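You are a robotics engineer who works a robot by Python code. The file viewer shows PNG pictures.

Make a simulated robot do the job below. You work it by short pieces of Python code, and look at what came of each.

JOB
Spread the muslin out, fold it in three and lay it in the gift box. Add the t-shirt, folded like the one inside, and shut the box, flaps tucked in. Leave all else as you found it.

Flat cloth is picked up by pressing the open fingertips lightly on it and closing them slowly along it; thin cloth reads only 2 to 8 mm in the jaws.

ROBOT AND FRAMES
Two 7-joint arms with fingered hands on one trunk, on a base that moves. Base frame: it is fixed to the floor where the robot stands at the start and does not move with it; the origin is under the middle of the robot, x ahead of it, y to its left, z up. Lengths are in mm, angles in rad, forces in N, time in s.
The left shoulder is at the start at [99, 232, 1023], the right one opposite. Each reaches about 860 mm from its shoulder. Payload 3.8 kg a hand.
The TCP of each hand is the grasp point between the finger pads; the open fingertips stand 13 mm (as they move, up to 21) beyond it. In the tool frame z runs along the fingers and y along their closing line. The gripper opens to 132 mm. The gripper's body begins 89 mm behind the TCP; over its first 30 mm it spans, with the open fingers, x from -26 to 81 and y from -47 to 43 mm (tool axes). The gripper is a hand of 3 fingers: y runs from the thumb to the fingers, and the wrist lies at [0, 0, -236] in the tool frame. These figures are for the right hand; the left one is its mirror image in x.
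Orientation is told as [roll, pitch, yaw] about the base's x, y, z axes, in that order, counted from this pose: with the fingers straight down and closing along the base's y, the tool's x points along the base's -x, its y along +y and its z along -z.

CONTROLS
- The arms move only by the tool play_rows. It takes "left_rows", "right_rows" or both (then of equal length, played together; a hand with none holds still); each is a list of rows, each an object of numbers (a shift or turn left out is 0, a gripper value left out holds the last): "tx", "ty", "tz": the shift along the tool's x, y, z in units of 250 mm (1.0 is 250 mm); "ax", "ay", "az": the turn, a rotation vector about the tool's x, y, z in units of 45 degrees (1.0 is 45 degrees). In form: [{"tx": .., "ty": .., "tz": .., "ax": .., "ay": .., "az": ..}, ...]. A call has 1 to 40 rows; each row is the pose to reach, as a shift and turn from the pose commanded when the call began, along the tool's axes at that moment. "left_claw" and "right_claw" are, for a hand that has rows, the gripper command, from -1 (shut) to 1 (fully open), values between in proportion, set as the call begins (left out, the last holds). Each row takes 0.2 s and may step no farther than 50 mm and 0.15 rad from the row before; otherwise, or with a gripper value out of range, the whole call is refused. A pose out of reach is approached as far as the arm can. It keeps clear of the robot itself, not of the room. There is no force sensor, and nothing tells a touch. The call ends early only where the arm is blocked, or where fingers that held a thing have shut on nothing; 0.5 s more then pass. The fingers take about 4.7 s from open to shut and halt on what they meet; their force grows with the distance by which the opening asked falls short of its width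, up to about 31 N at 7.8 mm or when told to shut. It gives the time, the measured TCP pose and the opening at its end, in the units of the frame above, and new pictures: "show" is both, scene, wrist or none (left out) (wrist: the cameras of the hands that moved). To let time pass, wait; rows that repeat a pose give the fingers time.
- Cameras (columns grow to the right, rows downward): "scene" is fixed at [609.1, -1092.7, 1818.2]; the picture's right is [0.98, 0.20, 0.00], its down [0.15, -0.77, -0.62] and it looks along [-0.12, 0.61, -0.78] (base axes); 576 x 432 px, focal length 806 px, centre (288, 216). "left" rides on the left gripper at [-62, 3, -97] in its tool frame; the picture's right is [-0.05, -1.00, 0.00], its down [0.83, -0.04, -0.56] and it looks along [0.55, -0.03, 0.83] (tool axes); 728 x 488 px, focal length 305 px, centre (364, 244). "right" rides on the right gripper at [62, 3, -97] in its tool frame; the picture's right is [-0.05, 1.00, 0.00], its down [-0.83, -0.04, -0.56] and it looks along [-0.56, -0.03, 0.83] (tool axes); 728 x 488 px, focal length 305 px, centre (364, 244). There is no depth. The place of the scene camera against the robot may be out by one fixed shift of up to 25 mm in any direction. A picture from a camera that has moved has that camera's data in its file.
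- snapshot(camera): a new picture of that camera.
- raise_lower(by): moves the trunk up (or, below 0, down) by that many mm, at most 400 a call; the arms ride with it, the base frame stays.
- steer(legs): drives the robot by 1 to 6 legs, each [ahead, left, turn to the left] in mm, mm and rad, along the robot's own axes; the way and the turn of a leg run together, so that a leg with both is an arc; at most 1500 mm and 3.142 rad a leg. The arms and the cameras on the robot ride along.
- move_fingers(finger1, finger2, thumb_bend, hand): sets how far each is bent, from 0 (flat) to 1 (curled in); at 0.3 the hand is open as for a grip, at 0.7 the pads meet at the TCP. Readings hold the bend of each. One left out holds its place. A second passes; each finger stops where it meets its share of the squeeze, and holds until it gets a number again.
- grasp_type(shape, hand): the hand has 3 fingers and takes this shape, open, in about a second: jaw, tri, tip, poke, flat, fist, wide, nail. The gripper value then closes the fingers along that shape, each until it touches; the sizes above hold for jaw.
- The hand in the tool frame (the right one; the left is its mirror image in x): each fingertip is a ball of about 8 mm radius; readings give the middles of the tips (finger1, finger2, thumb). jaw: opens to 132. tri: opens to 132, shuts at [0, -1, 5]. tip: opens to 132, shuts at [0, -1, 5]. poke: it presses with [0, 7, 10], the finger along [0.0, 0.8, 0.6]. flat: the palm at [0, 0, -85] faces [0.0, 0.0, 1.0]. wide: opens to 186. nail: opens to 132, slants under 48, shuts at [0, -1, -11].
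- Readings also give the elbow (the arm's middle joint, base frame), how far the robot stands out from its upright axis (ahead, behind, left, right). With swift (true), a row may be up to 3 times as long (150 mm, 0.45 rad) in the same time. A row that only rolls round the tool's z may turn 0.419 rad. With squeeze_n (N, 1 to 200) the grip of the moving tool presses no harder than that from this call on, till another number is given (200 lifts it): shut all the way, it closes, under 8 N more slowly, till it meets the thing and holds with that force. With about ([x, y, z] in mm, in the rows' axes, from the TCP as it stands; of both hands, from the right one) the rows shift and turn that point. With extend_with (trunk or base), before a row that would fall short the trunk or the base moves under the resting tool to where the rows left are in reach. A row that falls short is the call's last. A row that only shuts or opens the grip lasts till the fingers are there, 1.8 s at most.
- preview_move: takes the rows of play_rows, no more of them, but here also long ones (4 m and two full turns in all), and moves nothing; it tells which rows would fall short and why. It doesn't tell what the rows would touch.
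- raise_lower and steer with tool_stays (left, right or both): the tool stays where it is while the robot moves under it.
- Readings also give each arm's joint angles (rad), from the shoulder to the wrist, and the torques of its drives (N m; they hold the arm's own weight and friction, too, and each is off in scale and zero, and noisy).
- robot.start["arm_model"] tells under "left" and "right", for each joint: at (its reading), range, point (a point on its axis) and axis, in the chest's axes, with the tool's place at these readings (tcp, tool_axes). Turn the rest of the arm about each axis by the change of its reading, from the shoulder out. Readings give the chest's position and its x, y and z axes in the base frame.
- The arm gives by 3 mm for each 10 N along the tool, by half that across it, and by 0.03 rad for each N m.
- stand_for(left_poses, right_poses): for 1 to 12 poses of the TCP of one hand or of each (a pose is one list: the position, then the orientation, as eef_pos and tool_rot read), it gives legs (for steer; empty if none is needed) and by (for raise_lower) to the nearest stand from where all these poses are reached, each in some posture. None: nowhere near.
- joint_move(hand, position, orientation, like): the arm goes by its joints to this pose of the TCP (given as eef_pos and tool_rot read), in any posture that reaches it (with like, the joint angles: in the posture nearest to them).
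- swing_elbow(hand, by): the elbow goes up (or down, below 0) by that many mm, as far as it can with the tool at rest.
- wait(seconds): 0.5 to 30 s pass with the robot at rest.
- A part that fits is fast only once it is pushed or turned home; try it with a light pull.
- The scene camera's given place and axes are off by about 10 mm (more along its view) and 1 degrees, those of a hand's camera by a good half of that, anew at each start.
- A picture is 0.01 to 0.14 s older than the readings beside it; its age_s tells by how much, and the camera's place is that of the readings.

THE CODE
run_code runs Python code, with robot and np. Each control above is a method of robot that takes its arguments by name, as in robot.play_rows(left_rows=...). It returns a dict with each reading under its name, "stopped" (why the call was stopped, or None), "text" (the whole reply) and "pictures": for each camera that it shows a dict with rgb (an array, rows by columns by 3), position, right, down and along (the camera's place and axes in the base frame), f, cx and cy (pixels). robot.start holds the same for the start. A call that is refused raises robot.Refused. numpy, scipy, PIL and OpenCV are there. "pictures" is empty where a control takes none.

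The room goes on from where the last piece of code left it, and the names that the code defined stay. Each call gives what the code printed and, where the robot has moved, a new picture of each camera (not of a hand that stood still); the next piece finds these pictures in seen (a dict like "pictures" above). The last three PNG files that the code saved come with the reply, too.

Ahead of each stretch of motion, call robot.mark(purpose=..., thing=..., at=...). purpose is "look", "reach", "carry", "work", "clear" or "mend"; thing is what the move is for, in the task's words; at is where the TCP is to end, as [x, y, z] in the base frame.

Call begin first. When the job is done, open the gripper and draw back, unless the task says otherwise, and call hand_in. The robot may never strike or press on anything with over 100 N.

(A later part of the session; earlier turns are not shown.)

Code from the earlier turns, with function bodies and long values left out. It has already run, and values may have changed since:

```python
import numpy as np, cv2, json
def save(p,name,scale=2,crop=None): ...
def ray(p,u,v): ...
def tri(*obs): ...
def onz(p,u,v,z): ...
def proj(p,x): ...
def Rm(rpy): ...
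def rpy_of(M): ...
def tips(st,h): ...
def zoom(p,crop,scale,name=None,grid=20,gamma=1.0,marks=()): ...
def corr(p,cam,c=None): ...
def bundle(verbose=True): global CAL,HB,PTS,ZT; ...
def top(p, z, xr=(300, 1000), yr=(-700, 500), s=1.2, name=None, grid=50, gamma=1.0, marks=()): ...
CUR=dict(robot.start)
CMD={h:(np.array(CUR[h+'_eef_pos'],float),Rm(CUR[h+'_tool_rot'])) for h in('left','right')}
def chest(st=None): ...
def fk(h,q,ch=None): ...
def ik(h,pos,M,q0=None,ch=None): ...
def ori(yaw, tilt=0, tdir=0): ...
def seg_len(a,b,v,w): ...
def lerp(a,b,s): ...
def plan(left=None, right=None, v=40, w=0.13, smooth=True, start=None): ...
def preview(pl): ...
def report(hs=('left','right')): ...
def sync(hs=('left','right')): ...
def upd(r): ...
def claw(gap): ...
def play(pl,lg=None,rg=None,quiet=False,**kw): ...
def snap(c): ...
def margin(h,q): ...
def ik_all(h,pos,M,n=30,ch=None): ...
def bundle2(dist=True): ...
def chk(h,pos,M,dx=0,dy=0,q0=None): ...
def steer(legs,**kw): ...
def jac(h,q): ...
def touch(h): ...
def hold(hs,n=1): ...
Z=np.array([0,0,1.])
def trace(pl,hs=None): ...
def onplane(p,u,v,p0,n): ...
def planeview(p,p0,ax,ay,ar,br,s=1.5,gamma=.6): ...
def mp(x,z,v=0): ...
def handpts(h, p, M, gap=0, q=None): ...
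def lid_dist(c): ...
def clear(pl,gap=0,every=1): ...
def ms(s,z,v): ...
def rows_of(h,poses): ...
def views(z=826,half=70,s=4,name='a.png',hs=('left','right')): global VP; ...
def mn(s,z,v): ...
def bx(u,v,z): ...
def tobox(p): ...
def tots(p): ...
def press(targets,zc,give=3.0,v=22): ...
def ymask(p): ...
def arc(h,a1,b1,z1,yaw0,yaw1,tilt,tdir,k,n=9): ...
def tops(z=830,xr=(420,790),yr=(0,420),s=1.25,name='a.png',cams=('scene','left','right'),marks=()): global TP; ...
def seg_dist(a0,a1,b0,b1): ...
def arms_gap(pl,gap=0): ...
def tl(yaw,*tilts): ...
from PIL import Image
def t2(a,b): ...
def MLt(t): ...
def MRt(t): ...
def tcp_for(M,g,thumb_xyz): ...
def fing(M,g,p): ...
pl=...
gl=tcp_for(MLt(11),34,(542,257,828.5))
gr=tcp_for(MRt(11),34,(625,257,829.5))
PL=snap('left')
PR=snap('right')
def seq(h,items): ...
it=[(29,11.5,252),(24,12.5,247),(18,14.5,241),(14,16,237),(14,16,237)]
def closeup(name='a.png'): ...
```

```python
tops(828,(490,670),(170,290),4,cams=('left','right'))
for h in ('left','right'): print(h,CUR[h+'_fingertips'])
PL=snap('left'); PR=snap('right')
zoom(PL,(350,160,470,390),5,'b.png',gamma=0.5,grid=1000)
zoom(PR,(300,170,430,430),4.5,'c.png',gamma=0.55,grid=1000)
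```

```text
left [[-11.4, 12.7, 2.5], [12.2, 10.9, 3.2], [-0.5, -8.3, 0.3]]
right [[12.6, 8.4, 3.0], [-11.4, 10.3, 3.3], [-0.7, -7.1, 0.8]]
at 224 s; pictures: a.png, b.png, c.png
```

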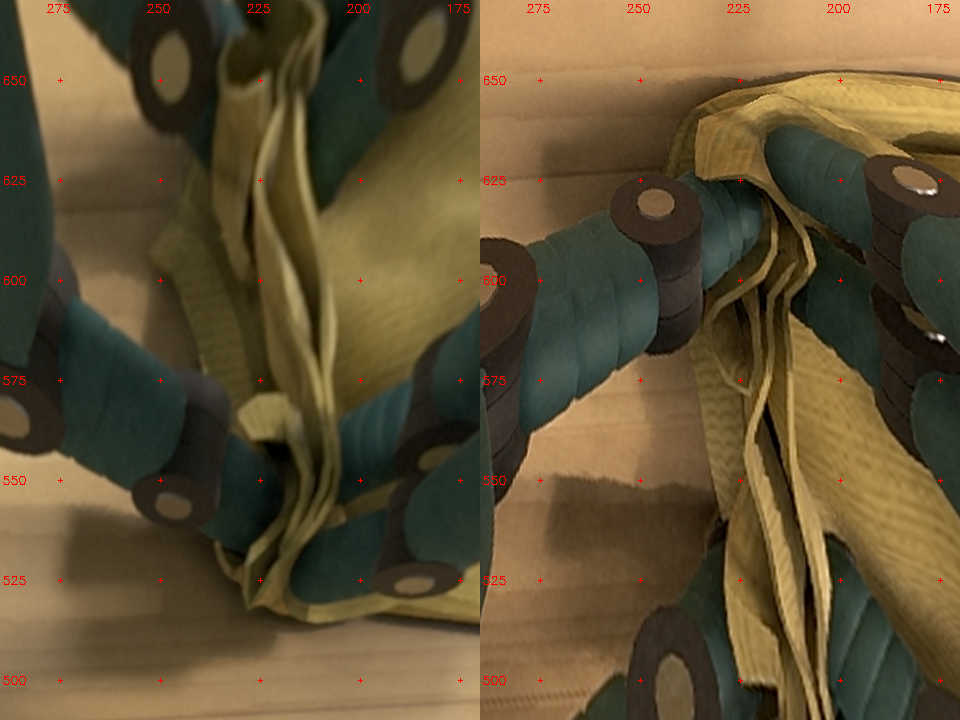

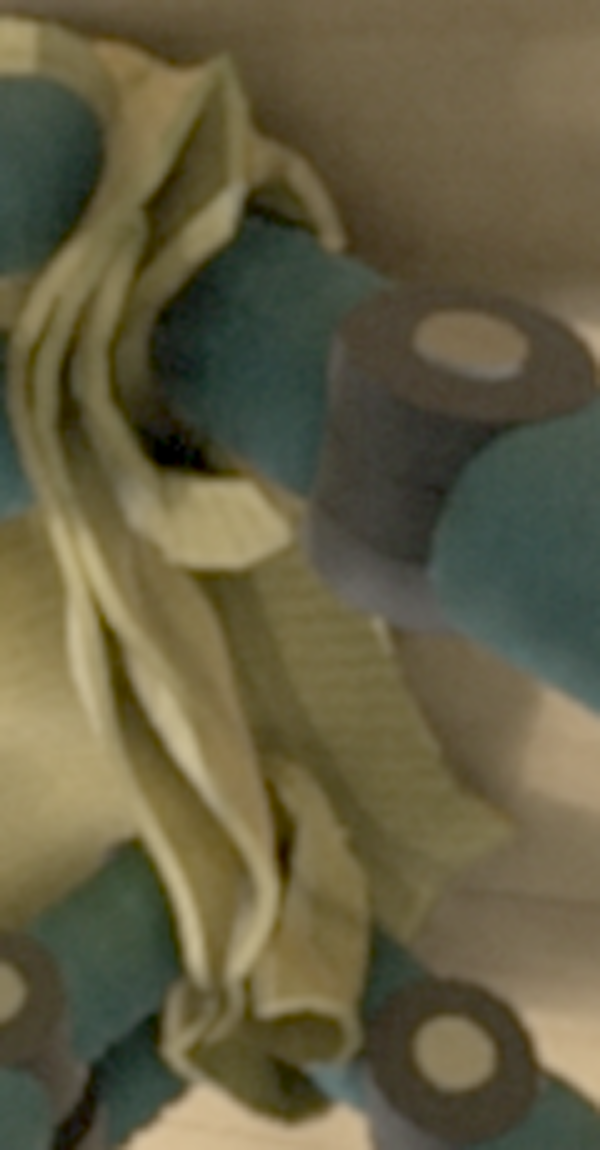

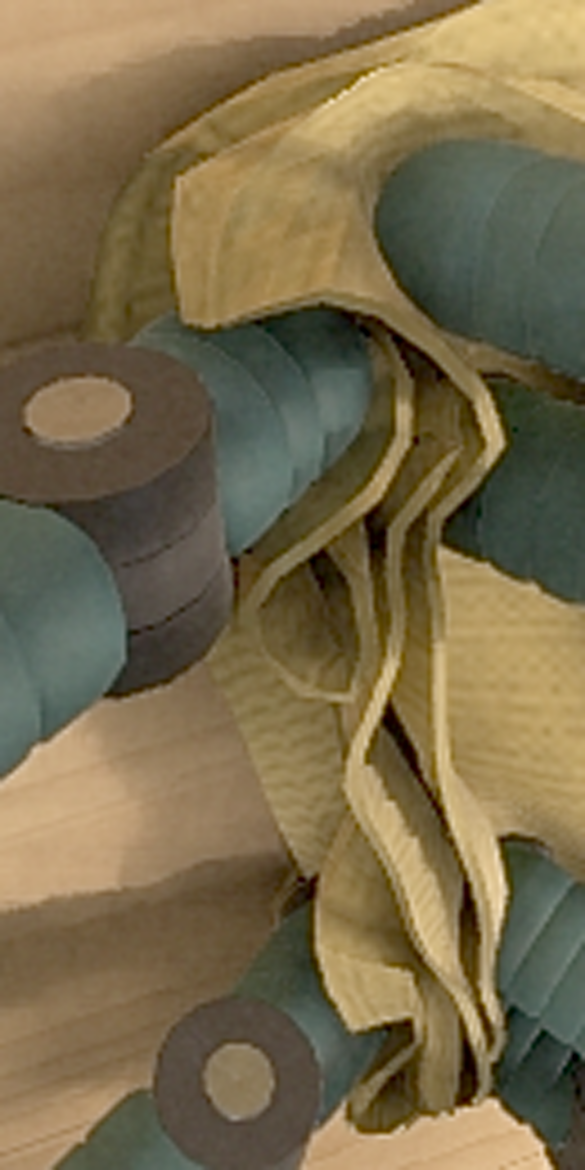

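```python
pl={h:[(CMD[h][0]+np.array([0,-1.0*k/4,-min(k,2)*1.5]),(MLt if h=='left' else MRt)(16+k)) for k in (1,2,3,4,4)] for h in ('left','right')}
play(pl,lg=0,rg=0)
for h in ('left','right'): print(h,tips(CUR,h).round(1))
robot.mark(purpose="carry",thing="t-shirt",at=[536,221,868])
play(plan(left=[((536,221,868),MLt(20))],right=[((625,221,870),MRt(20))],v=9))
for h in ('left','right'): print(h,CUR[h+'_fingertips'])
closeup()
```

```text
left [536.  223.2 835.4] d [-0.1  0.9  2.4] rot [ 19.2   6.2 171.5] dr [ 0.1 -0.  -0.1] gap 9.7 bend [0.69, 0.7, 0.69] q [ 1.78  1.05 -1.52  2.02 -1.61  0.94  2.76] elb [435.9, 577.0, 1140.0]
right [624.8 222.4 838.3] d [-0.4  0.3  3.4] rot [ 20.   -3.  178.9] dr [ 0.   0.2 -0.1] gap 6.2 bend [0.71, 0.71, 0.69] q [ 1.99  0.06 -1.57  0.66 -1.51  1.7  -0.55] elb [457.2, 71.1, 1111.9]
left [[522.  213.9 834.4]
 [546.3 210.3 836.3]
 [536.8 228.5 832.2]]
right [[636.6 215.9 836.8]
 [612.3 213.9 838.7]
 [623.7 227.4 835.5]]
left [536.6 221.6 868.2] d [0.6 0.6 0.2] rot [ 19.2   6.1 171.5] dr [ 0.1  0.1 -0.1] gap 9.2 bend [0.69, 0.7, 0.69] q [ 1.85  1.08 -1.5   2.04 -1.53  0.98  2.75] elb [433.9, 577.8, 1160.0]
right [625.  220.8 869.8] d [ 0.  -0.2 -0.2] rot [ 19.9  -3.  179. ] dr [0.1 0.2 0. ] gap 6.0 bend [0.71, 0.71, 0.69] q [ 2.04  0.11 -1.54  0.73 -1.49  1.74 -0.53] elb [461.0, 63.1, 1131.1]
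left [[-12.5, 10.7, 3.4], [11.7, 9.0, 3.7], [-0.3, -6.1, 1.2]]
right [[12.0, 5.6, 3.0], [-12.0, 7.4, 2.7], [-1.0, -5.7, 1.0]]
at 227 s; pictures: scene, right, left, a.png
```

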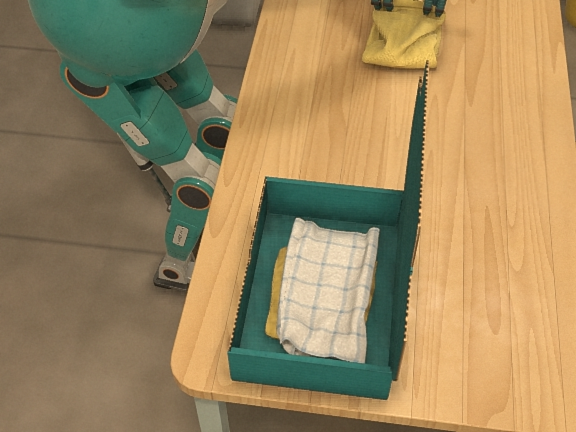

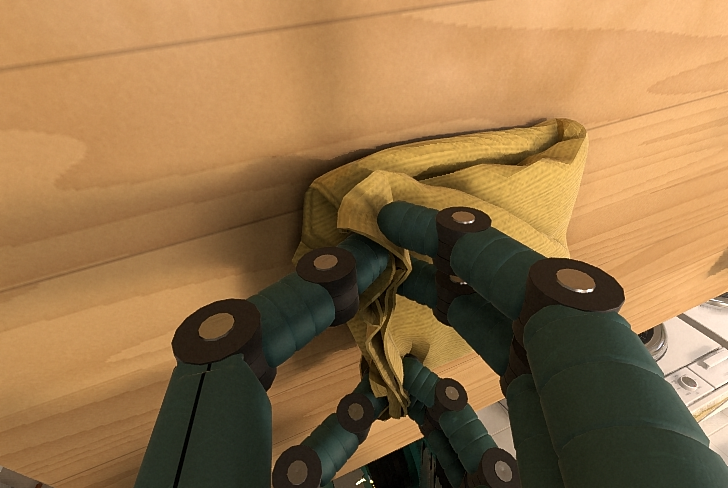

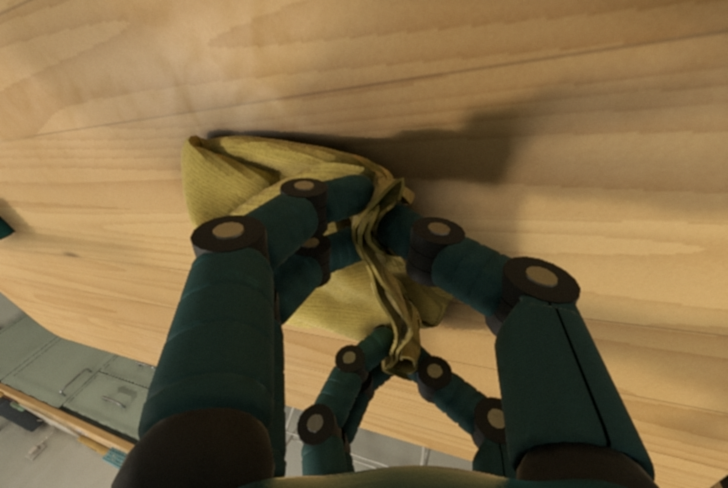

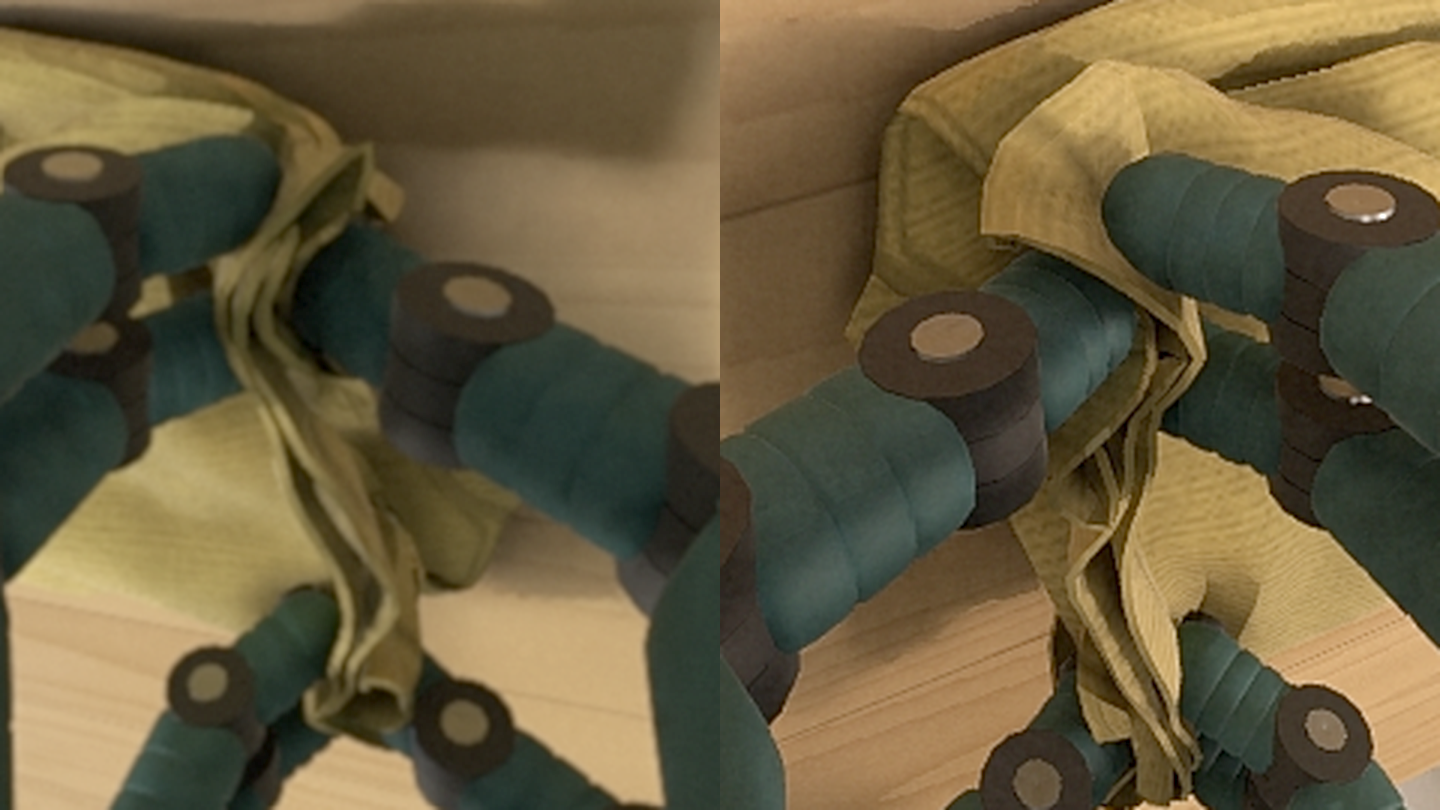

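```python
PL=snap('left'); PR=snap('right'); cL=corr(PL,'left'); cR=corr(PR,'right')
zoom(PL,(370,240,480,350),7,'b.png',gamma=0.6,grid=10)
zoom(PR,(270,140,410,400),4.5,'c.png',gamma=0.65,grid=10)
tops(830,(490,670),(150,290),4,cams=('left','right'))
```

```text
at 227 s; pictures: b.png, c.png, a.png
```

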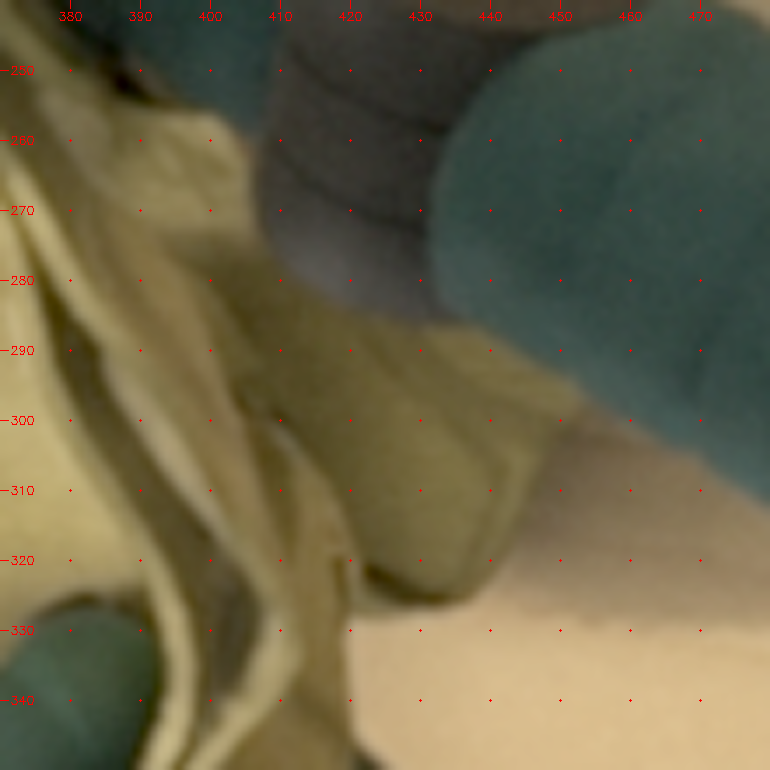

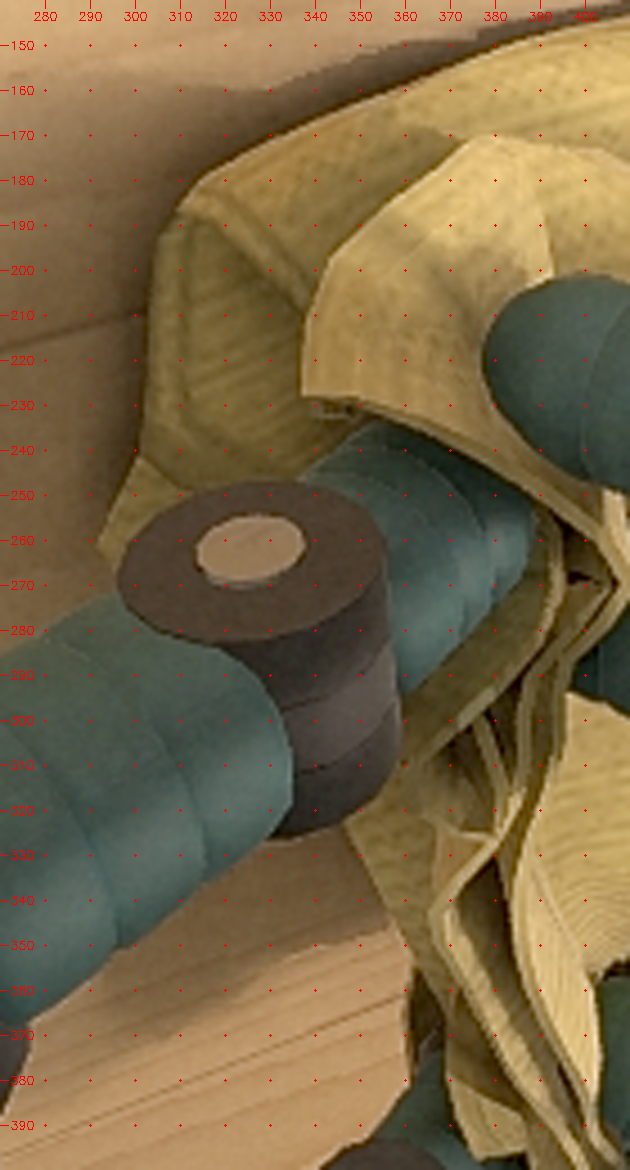

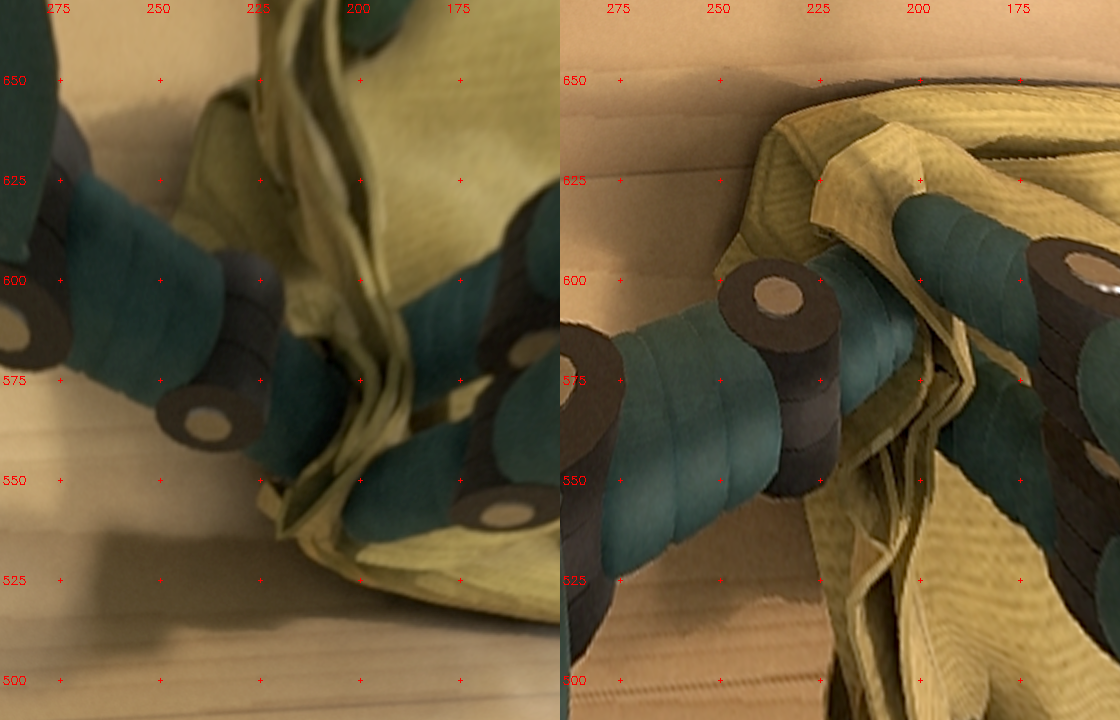

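```python
for n,a,b in [('far shoulder corner',(436,325),(309,185)),('collar seam',(448,304),(301,241)),('collar tip',(454,298),(291,261))]:
    print(n,t2(a,b))
for z in (835,840,845,850): print(z,onz(cR,347,323,z).round(0),onz(cR,370,366,z).round(0))
```

```text
far shoulder corner (array([640.4, 237.5, 833. ]), [0.0, 0.0])
collar seam (array([615.6, 245.2, 835. ]), [0.4, 0.4])
collar tip (array([607.4, 250.1, 836.9]), [1.9, 1.9])
835 [551. 230. 835.] [499. 218. 835.]
840 [558. 231. 840.] [508. 219. 840.]
845 [564. 232. 845.] [516. 221. 845.]
850 [570. 233. 850.] [525. 222. 850.]
at 227 s; pictures: none, as the robot has not moved
```

```python
robot.mark(purpose="mend",thing="t-shirt",at=[622,236,840])
g1=tcp_for(MRt(15),36,(622,263,853)); g2=tcp_for(MRt(13),36,(622,263,831))
pa={'left':[(np.array([537,221,868+12*k/6]),MLt(20-k)) for k in range(1,7)],
    'right':[(CMD['right'][0]+(g1-CMD['right'][0])*k/6,MRt(20-5*k/6)) for k in range(1,7)]}
pb={'left':[pa['left'][-1]]*3,'right':[(g1+(g2-g1)*f,MRt(15-2*f)) for f in (0.45,0.8,1)]}
pl={h:pa[h]+pb[h] for h in pa}
arms_gap(pl,36)
play(pl,rg=36)
for h in ('left','right'): print(h,tips(CUR,h).round(1))
closeup()
```

```text
hand gap (16, 0, 19, 19) forearm axes 78 {'left': array([ 1.93,  1.02, -1.52,  2.01, -1.51,  1.09,  2.8 ]), 'right': array([ 1.99,  0.14, -1.51,  0.81, -1.49,  1.62, -0.49])}
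left [537.1 221.4 880.3] d [0.1 0.4 0.3] rot [ 13.5   5.2 170.9] dr [-0.2  0.1 -0.1] gap 9.2 bend [0.69, 0.7, 0.69] q [ 1.92  1.03 -1.51  2.01 -1.51  1.09  2.79] elb [444.0, 559.0, 1173.1]
right [622.3 238.6 843.2] d [0.1 0.6 2.5] rot [ 12.9  -2.8 179.4] dr [ 0.1 -0.1  0.1] gap 37.0 bend [0.59, 0.59, 0.59] q [ 1.99  0.14 -1.51  0.81 -1.49  1.62 -0.49] elb [467.1, 48.0, 1118.9]
left [[524.3 212.7 877.6]
 [547.2 210.  879.9]
 [538.7 228.6 877.6]]
right [[633.8 212.2 844.2]
 [610.3 212.2 844.1]
 [622.3 263.1 833.5]]
at 230 s; pictures: scene, right, left, a.png
```

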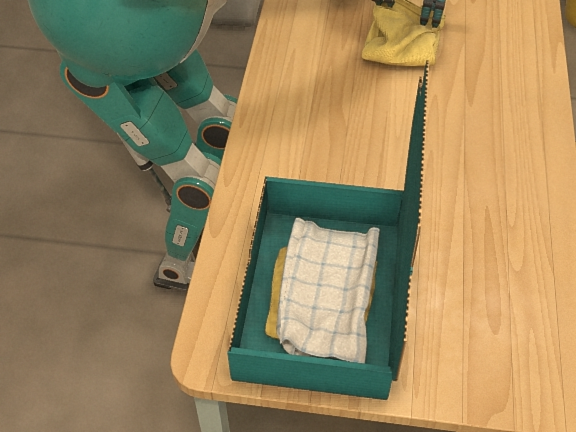

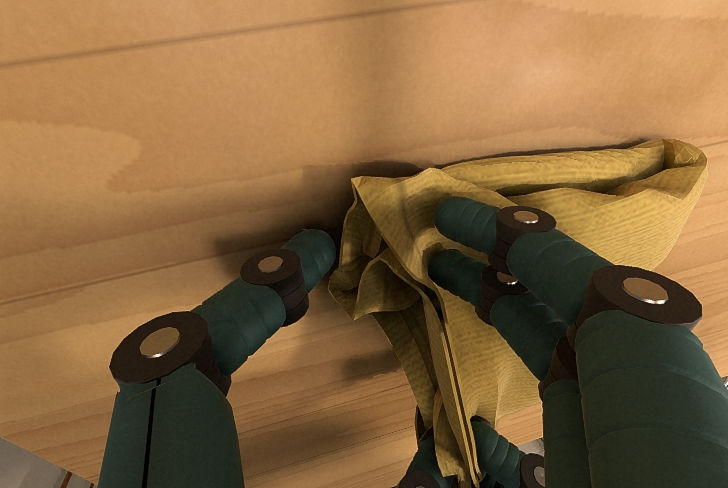

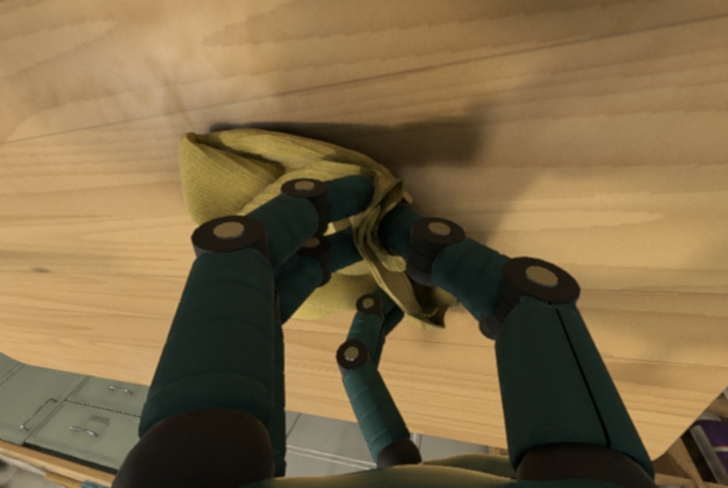

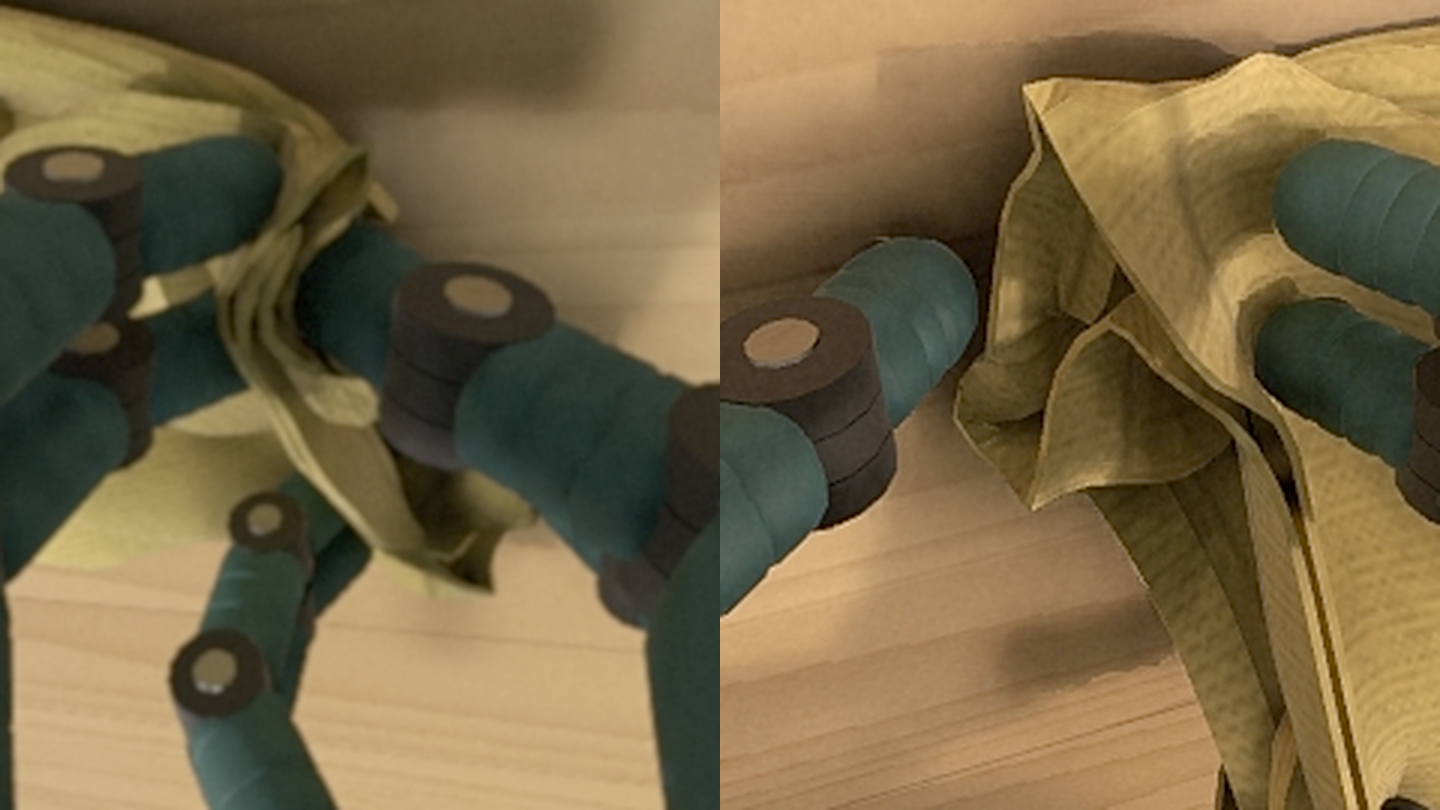

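```python
def rp(g,t,x,y,z): return (tcp_for(MRt(t),g,(x,y,z)),MRt(t))
# first the thumb goes under the edge, the fingers staying where they are
play({'right':[rp(32,14,620,257,829.5),rp(27,16,618,250,829.5),rp(26,17,617,245,829.5),rp(26,17,617,243,829.5)]},rg=26)
print(tips(CUR,'right').round(1))
closeup()
```

```text
right [617.2 223.2 840.6] d [ 0.  -0.3  1.2] rot [ 16.7  -2.8 179.2] dr [ 0.3 -0.1  0.1] gap 14.0 bend [0.68, 0.69, 0.67] q [ 1.99  0.16 -1.54  0.85 -1.5   1.66 -0.47] elb [469.1, 44.0, 1119.0]
[[629.1 210.2 840.2]
 [605.3 211.7 841.7]
 [616.8 232.2 836.1]]
at 231 s; pictures: scene, right, a.png
```

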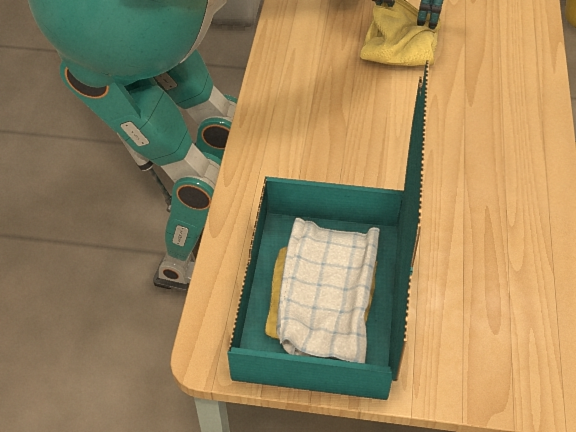

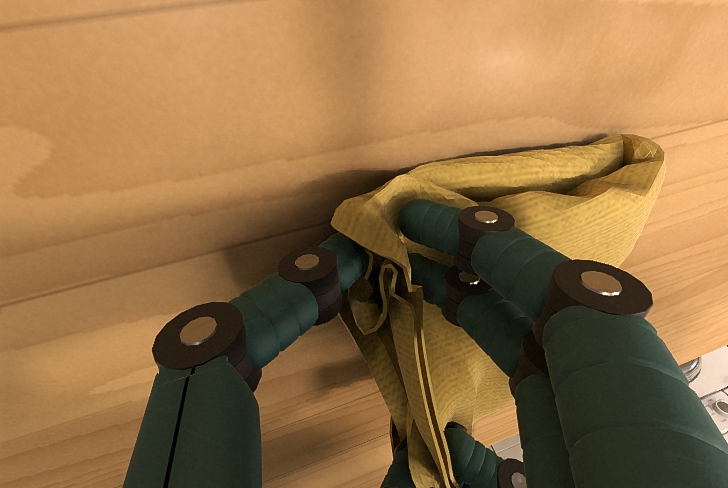

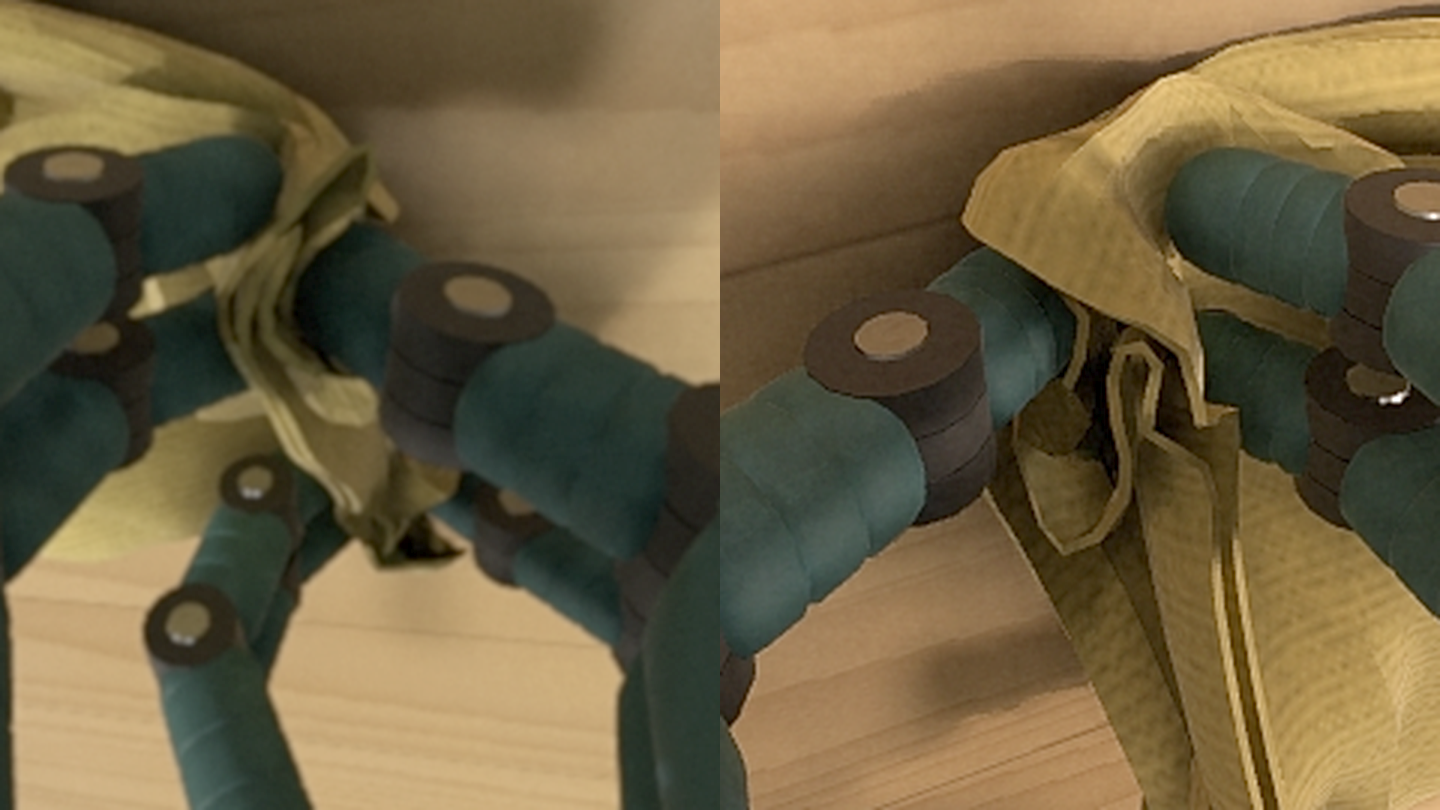

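```python
play({'right':[(CMD['right'][0]+np.array([0,-k*0.7,-min(k,2)*1.5]),MRt(17+min(k,3))) for k in (1,2,3,4)]},rg=0)
print(tips(CUR,'right').round(1))
robot.mark(purpose="carry",thing="t-shirt",at=[624,219,882])
play(plan(left=[((537,219,882),MLt(12))],right=[((622,219,883),MRt(12))],v=11))
closeup()
```

```text
right [616.7 220.9 838.5] d [-0.5  0.2  2.1] rot [ 20.2  -2.9 179. ] dr [-0.1  0.1  0. ] gap 10.1 bend [0.71, 0.7, 0.69] q [ 1.95  0.09 -1.46  0.75 -1.62  1.75 -0.5 ] elb [461.0, 60.0, 1105.0]
[[628.2 212.1 838.4]
 [604.5 211.2 839.6]
 [616.7 226.2 834.9]]
left [537.4 219.4 882. ] d [0.4 0.4 0. ] rot [ 11.4   4.8 170.7] dr [-0.   0.2 -0.1] gap 9.0 bend [0.69, 0.7, 0.69] q [ 1.94  1.   -1.52  2.   -1.51  1.13  2.81] elb [448.2, 549.8, 1177.9]
right [622.7 218.4 883. ] d [ 0.7 -0.6  0. ] rot [ 12.2  -3.1 179.5] dr [-0.2  0.2  0.1] gap 9.4 bend [0.71, 0.71, 0.69] q [ 1.98  0.25 -1.37  0.95 -1.57  1.72 -0.46] elb [477.2, 14.9, 1130.1]
at 235 s; pictures: scene, right, a.png
```

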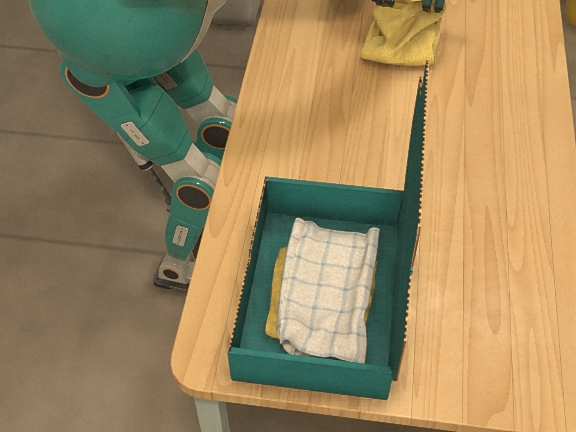

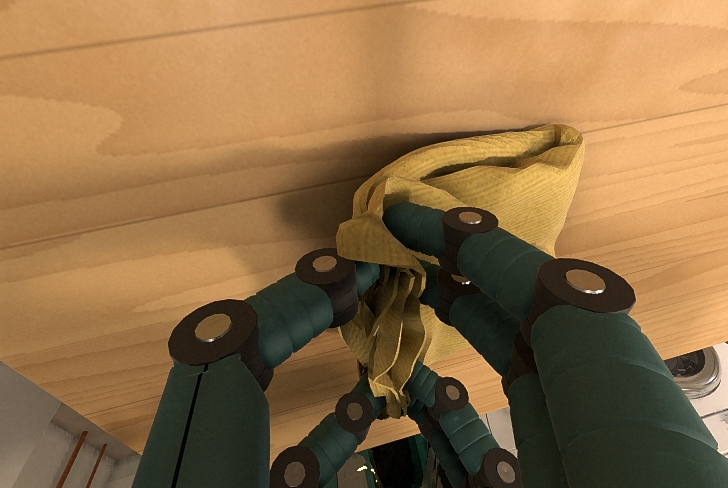

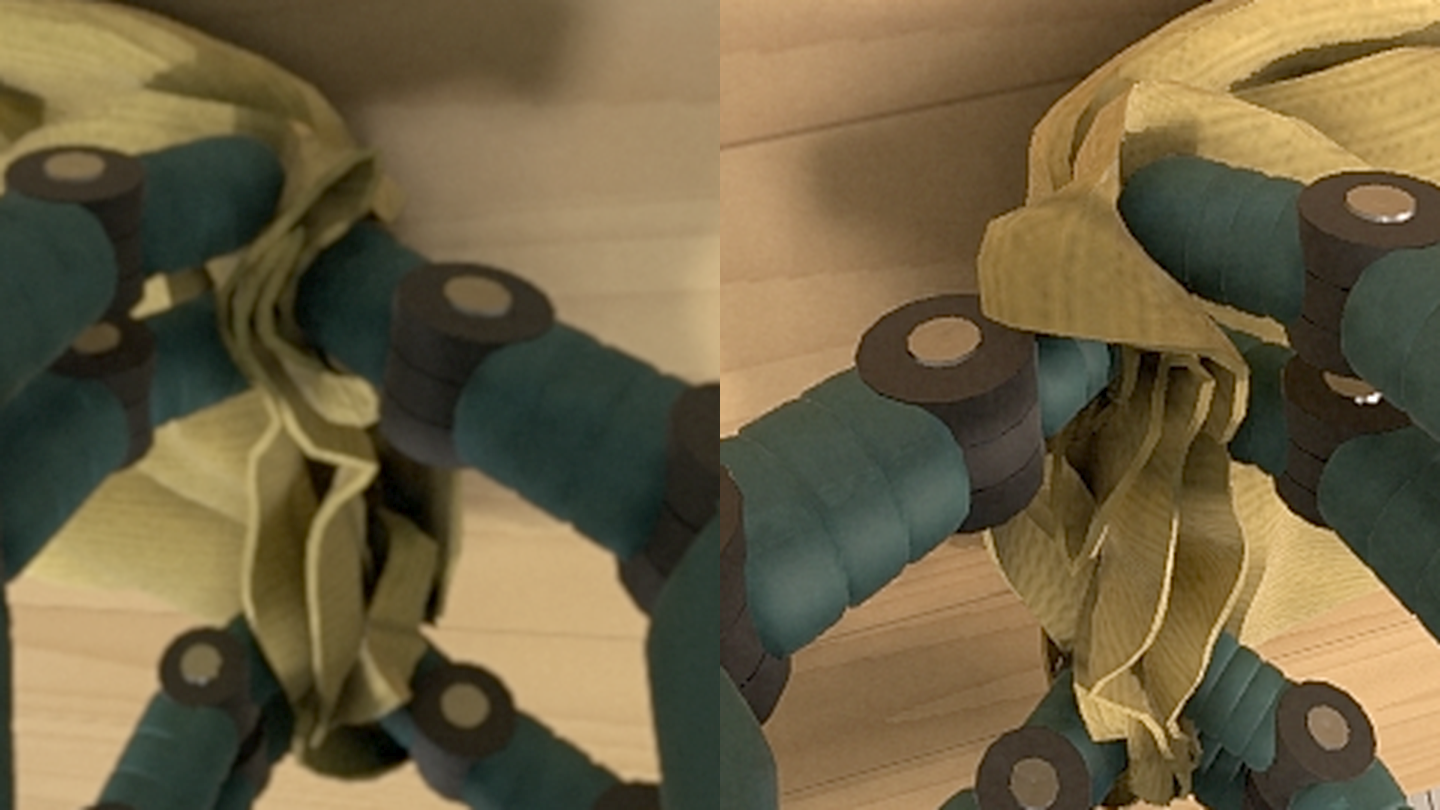

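```python
from scipy.interpolate import PchipInterpolator
def pair(c,psi,a,b,t=0,w=88,dz=0):
    d=np.array([np.cos(np.radians(psi)),np.sin(np.radians(psi)),0]); c=np.array(c,float)
    L=(c+d*w/2+Z*dz/2, tl(psi-10,(a,psi+180),(t,psi-90)))
    R=(c-d*w/2-Z*dz/2, tl(psi,(b,psi),(t,psi-90)))
    return L,R
def pairpath(keys,n):
    # keys: (row, cx,cy,cz,psi,a,b,t,w)
    K=np.array(keys,float); f=PchipInterpolator(K[:,0],K[:,1:],axis=0)
    pl={'left':[],'right':[]}
    for i in range(1,n+1):
        k=f(i); L,R=pair(k[:3],k[3],k[4],k[5],k[6],k[7]); pl['left'].append(L); pl['right'].append(R)
    return pl
L,R=pair((579.5,219,882.5),180,3,3,-12,85)
print(L[0],np.abs(L[1]-CMD['left'][1]).max(),R[0],np.abs(R[1]-CMD['right'][1]).max())
keys=[(0,579.5,219,882.5,180,3,3,-12,85),(3,579,190,940,180,3,3,-8,88),(6,577,135,990,180,3,3,-2,88),(9,570,105,1035,172,3,4,0,88),
      (16,545,100,1080,122,3,5,0,88),(24,525,100,1085,62,-2,11,0,88),(31,517,100,1085,13,-12,21,0,88),(34,516,100,1085,3.8,-15,24,0,88)]
pl1=pairpath(keys,34)
r=preview(pl1); arms_gap(pl1,9)
try: trace(pl1)
except Exception as e: print(e)
```

```text
[537.  219.  882.5] 2.220446049250313e-16 [622.  219.  882.5] 1.1102230246251565e-16
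{'left': 34, 'right': 34} right hand would fall short: row 34 (row 34: joint 1, 7 at its end (1 is at the shoulder); short by 4.0 mm and 0.07 rad; another posture of the arm reaches the last pose; with extend_with the robot looks for a place from which the rows are in reach)
left fingertips at the last pose, as now bent (base frame): [[574.0, 112.0, 1085.0], [551.0, 113.0, 1078.0], [560.0, 96.0, 1084.0]]
right fingertips at the last pose, as now bent (base frame): [[461.0, 104.0, 1078.0], [484.0, 106.0, 1087.0], [473.0, 91.0, 1084.0]]
hand gap (15, 0, 19, 19) forearm axes 95 {'left': array([ 2.24,  0.54, -1.16,  1.55, -1.5 ,  1.77, -0.18]), 'right': array([ 2.95,  1.08, -1.97,  2.24, -1.13,  1.11,  2.98])}
left 0 [536. 212. 903.] e0 [ 1.99  0.98 -1.5   1.98 -1.47  1.17  2.82] elb [ 450.  541. 1190.] wr [ 524.  256. 1134.]
left 4 [534. 152. 974.] e0 [ 2.18  0.76 -1.46  1.79 -1.32  1.39  2.88] elb [ 465.  460. 1235.] wr [ 522.  167. 1210.]
left 8 [ 526.  111. 1035.] e0 [ 2.3   0.62 -1.4   1.6  -1.22  1.54  2.74] elb [ 460.  407. 1264.] wr [ 514.  113. 1271.]
left 12 [ 519.  125. 1068.] e0 [ 2.3   0.67 -1.31  1.63 -1.2   1.62  2.29] elb [ 457.  425. 1269.] wr [ 509.  132. 1304.]
left 16 [ 524.  140. 1081.] e0 [ 2.25  0.7  -1.22  1.62 -1.2   1.68  1.71] elb [ 460.  438. 1259.] wr [ 519.  151. 1317.]
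left 20 [ 535.  144. 1084.] e0 [ 2.22  0.66 -1.18  1.53 -1.23  1.77  1.15] elb [ 465.  428. 1249.] wr [ 536.  146. 1321.]
left 24 [ 549.  136. 1085.] e0 [ 2.23  0.59 -1.17  1.45 -1.3   1.83  0.6 ] elb [ 467.  405. 1246.] wr [ 542.  126. 1321.]
left 28 [ 559.  118. 1085.] e0 [ 2.24  0.54 -1.17  1.45 -1.41  1.83  0.1 ] elb [ 466.  387. 1247.] wr [ 524.  102. 1318.]
left 32 [ 560.  105. 1085.] e0 [ 2.24  0.54 -1.16  1.53 -1.49  1.78 -0.15] elb [ 466.  388. 1248.] wr [ 503.   99. 1314.]
left 33 [ 560.  103. 1085.] e0 [ 2.24  0.54 -1.16  1.55 -1.5   1.77 -0.18] elb [ 466.  389. 1248.] wr [ 499.   99. 1313.]
right 0 [623. 212. 903.] e0 [ 1.99  0.3  -1.35  1.01 -1.55  1.74 -0.44] elb [ 480.    1. 1141.] wr [ 635.  257. 1134.]
right 4 [622. 152. 974.] e0 [ 2.    0.6  -1.23  1.29 -1.46  1.77 -0.43] elb [ 484.  -89. 1173.] wr [ 634.  167. 1210.]
right 8 [ 614.   99. 1035.] e0 [ 2.03  0.79 -1.15  1.4  -1.35  1.82 -0.32] elb [ 471. -146. 1198.] wr [ 630.   97. 1271.]
right 12 [ 592.   76. 1068.] e0 [ 2.06  0.9  -1.13  1.5  -1.26  1.83  0.15] elb [ 456. -177. 1217.] wr [ 608.   66. 1304.]
right 16 [ 560.   60. 1081.] e0 [ 2.09  1.04 -1.14  1.68 -1.18  1.76  0.77] elb [ 435. -213. 1231.] wr [ 569.   40. 1316.]
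right 20 [ 527.   56. 1084.] e0 [ 2.12  1.16 -1.16  1.88 -1.13  1.65  1.37] elb [ 411. -244. 1243.] wr [ 523.   23. 1318.]
right 24 [ 498.   64. 1085.] e0 [ 2.18  1.24 -1.19  2.08 -1.15  1.53  2.01] elb [ 392. -259. 1258.] wr [ 469.   24. 1316.]
right 28 [ 478.   82. 1085.] e0 [ 2.3   1.21 -1.24  2.24 -1.27  1.48  2.74] elb [ 389. -245. 1283.] wr [ 410.   52. 1309.]
right 32 [ 472.   95. 1085.] e8 [ 2.95  1.09 -1.97  2.26 -1.15  1.1   2.98] elb [ 315. -193. 1397.] wr [ 389.   82. 1307.]
right 33 [ 472.   97. 1085.] e16 [ 2.95  1.08 -1.97  2.24 -1.13  1.11  2.98] elb [ 316. -190. 1398.] wr [ 393.   85. 1309.]
at 235 s; pictures: scene
```

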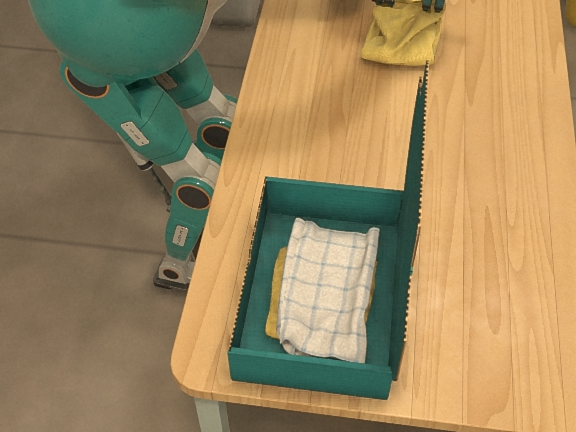

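```python
def pair(c,psi,a,b,t=0,w=88,dz=0):
    d=np.array([np.cos(np.radians(psi)),np.sin(np.radians(psi)),0]); c=np.array(c,float)
    f=np.clip((180-psi)/176,0,1)
    L=(c+d*w/2+Z*dz/2, tl(psi-10*(1-f),(a,psi+180),(t,psi-90)))
    R=(c-d*w/2-Z*dz/2, tl(psi+12*f,(b,psi),(t,psi-90)))
    return L,R
keys=[(0,579.5,219,882.5,180,3,3,-12,85),(3,579,190,940,180,3,3,-8,88),(6,577,135,990,180,3,3,-2,88),(9,570,105,1035,172,3,4,0,88),
      (16,548,100,1078,122,3,5,0,88),(24,530,100,1082,62,-2,11,0,88),(30,522,100,1082,20,-10,19,0,88),(32,521,100,1082,12,-13,22,0,88)]
pl1=pairpath(keys,32)
r=preview(pl1); arms_gap(pl1,9)
off=np.array([81,606,0.])
def laykeys(off=np.zeros(3),start=None):
    P=lambda v,z: tuple(bx(0,v,z)+off)
    s=start if start is not None else (521,100,1082,12,-13,22,0,88)
    return [(0,*s),(4,*P(-78,1040),3.8,-19,28,0,88),(7,*P(-62,1005),3.8,-20,29,2,88),(11,*P(-10,970),3.8,-20,29,7,88),(15,*P(40,925),3.8,-20,29,12,88),(19,*P(62,895),3.8,-20,29,15,88)]
pl2=pairpath(laykeys(off),19)
both={h:pl1[h][::2]+[pl1[h][-1]]+pl2[h] for h in pl1}
r=preview(both); arms_gap(both,9)
clear(pairpath(laykeys(start=(440,-506,1082,12,-13,22,0,88)),19),9)
```

```text
{'left': 32, 'right': 32} every row is in reach
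left fingertips at the last pose, as now bent (base frame): [[575.0, 122.0, 1081.0], [552.0, 116.0, 1075.0], [566.0, 102.0, 1081.0]]
right fingertips at the last pose, as now bent (base frame): [[465.0, 94.0, 1075.0], [486.0, 103.0, 1083.0], [480.0, 85.0, 1081.0]]
hand gap (15, 0, 19, 19) forearm axes 95 {'left': array([ 2.25,  0.54, -1.19,  1.5 , -1.47,  1.78,  0.09]), 'right': array([ 2.33,  1.14, -1.26,  2.28, -1.35,  1.51,  2.85])}
{'left': 36, 'right': 36} every row is in reach
left fingertips at the last pose, as now bent (base frame): [[660.0, 245.0, 893.0], [638.0, 241.0, 885.0], [649.0, 228.0, 896.0]]
right fingertips at the last pose, as now bent (base frame): [[549.0, 231.0, 886.0], [569.0, 239.0, 894.0], [562.0, 223.0, 896.0]]
hand gap (15, 0, 19, 19) forearm axes 95 {'left': array([ 1.75,  0.98, -1.3 ,  1.87, -1.87,  1.18, -0.12]), 'right': array([ 1.88,  0.34, -1.34,  1.76, -2.11,  1.85,  2.98])}
left lid clearance (np.float64(15.4), 3, 20) lowest non-tip 883 q end [ 2.21 -0.38 -1.57  0.57 -1.66  0.71  0.07] err 131.2
right lid clearance (np.float64(131.1), 9, 5) lowest non-tip 878 q end [ 1.85  2.29 -1.9   2.21 -1.99  0.73  1.77] err 0.0
at 235 s; pictures: scene
```

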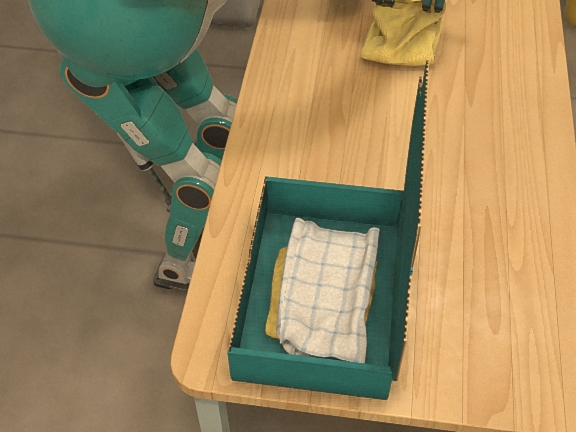

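```python
robot.mark(purpose="carry",thing="t-shirt",at=[565,109,1082])
play(pl1)
closeup()
```

```text
left [ 564.1  108.9 1081.6] d [ 0.1 -0.2 -0.4] rot [  0.1 -13.1  11.3] dr [ 0.  -0.1 -0.2] gap 7.1 bend [0.71, 0.71, 0.69] q [ 2.31  0.56 -1.29  1.5  -1.4   1.7   0.08] elb [458.1, 389.1, 1268.9]
right [ 477.3   90.2 1081.5] d [-0.7 -0.7 -0.5] rot [ -4.5 -21.5  24.3] dr [ 0.   0.1 -0. ] gap 7.4 bend [0.71, 0.71, 0.69] q [ 2.39  1.16 -1.33  2.29 -1.34  1.46  2.84] elb [389.1, -227.1, 1303.1]
at 243 s; pictures: scene, right, left, a.png
```

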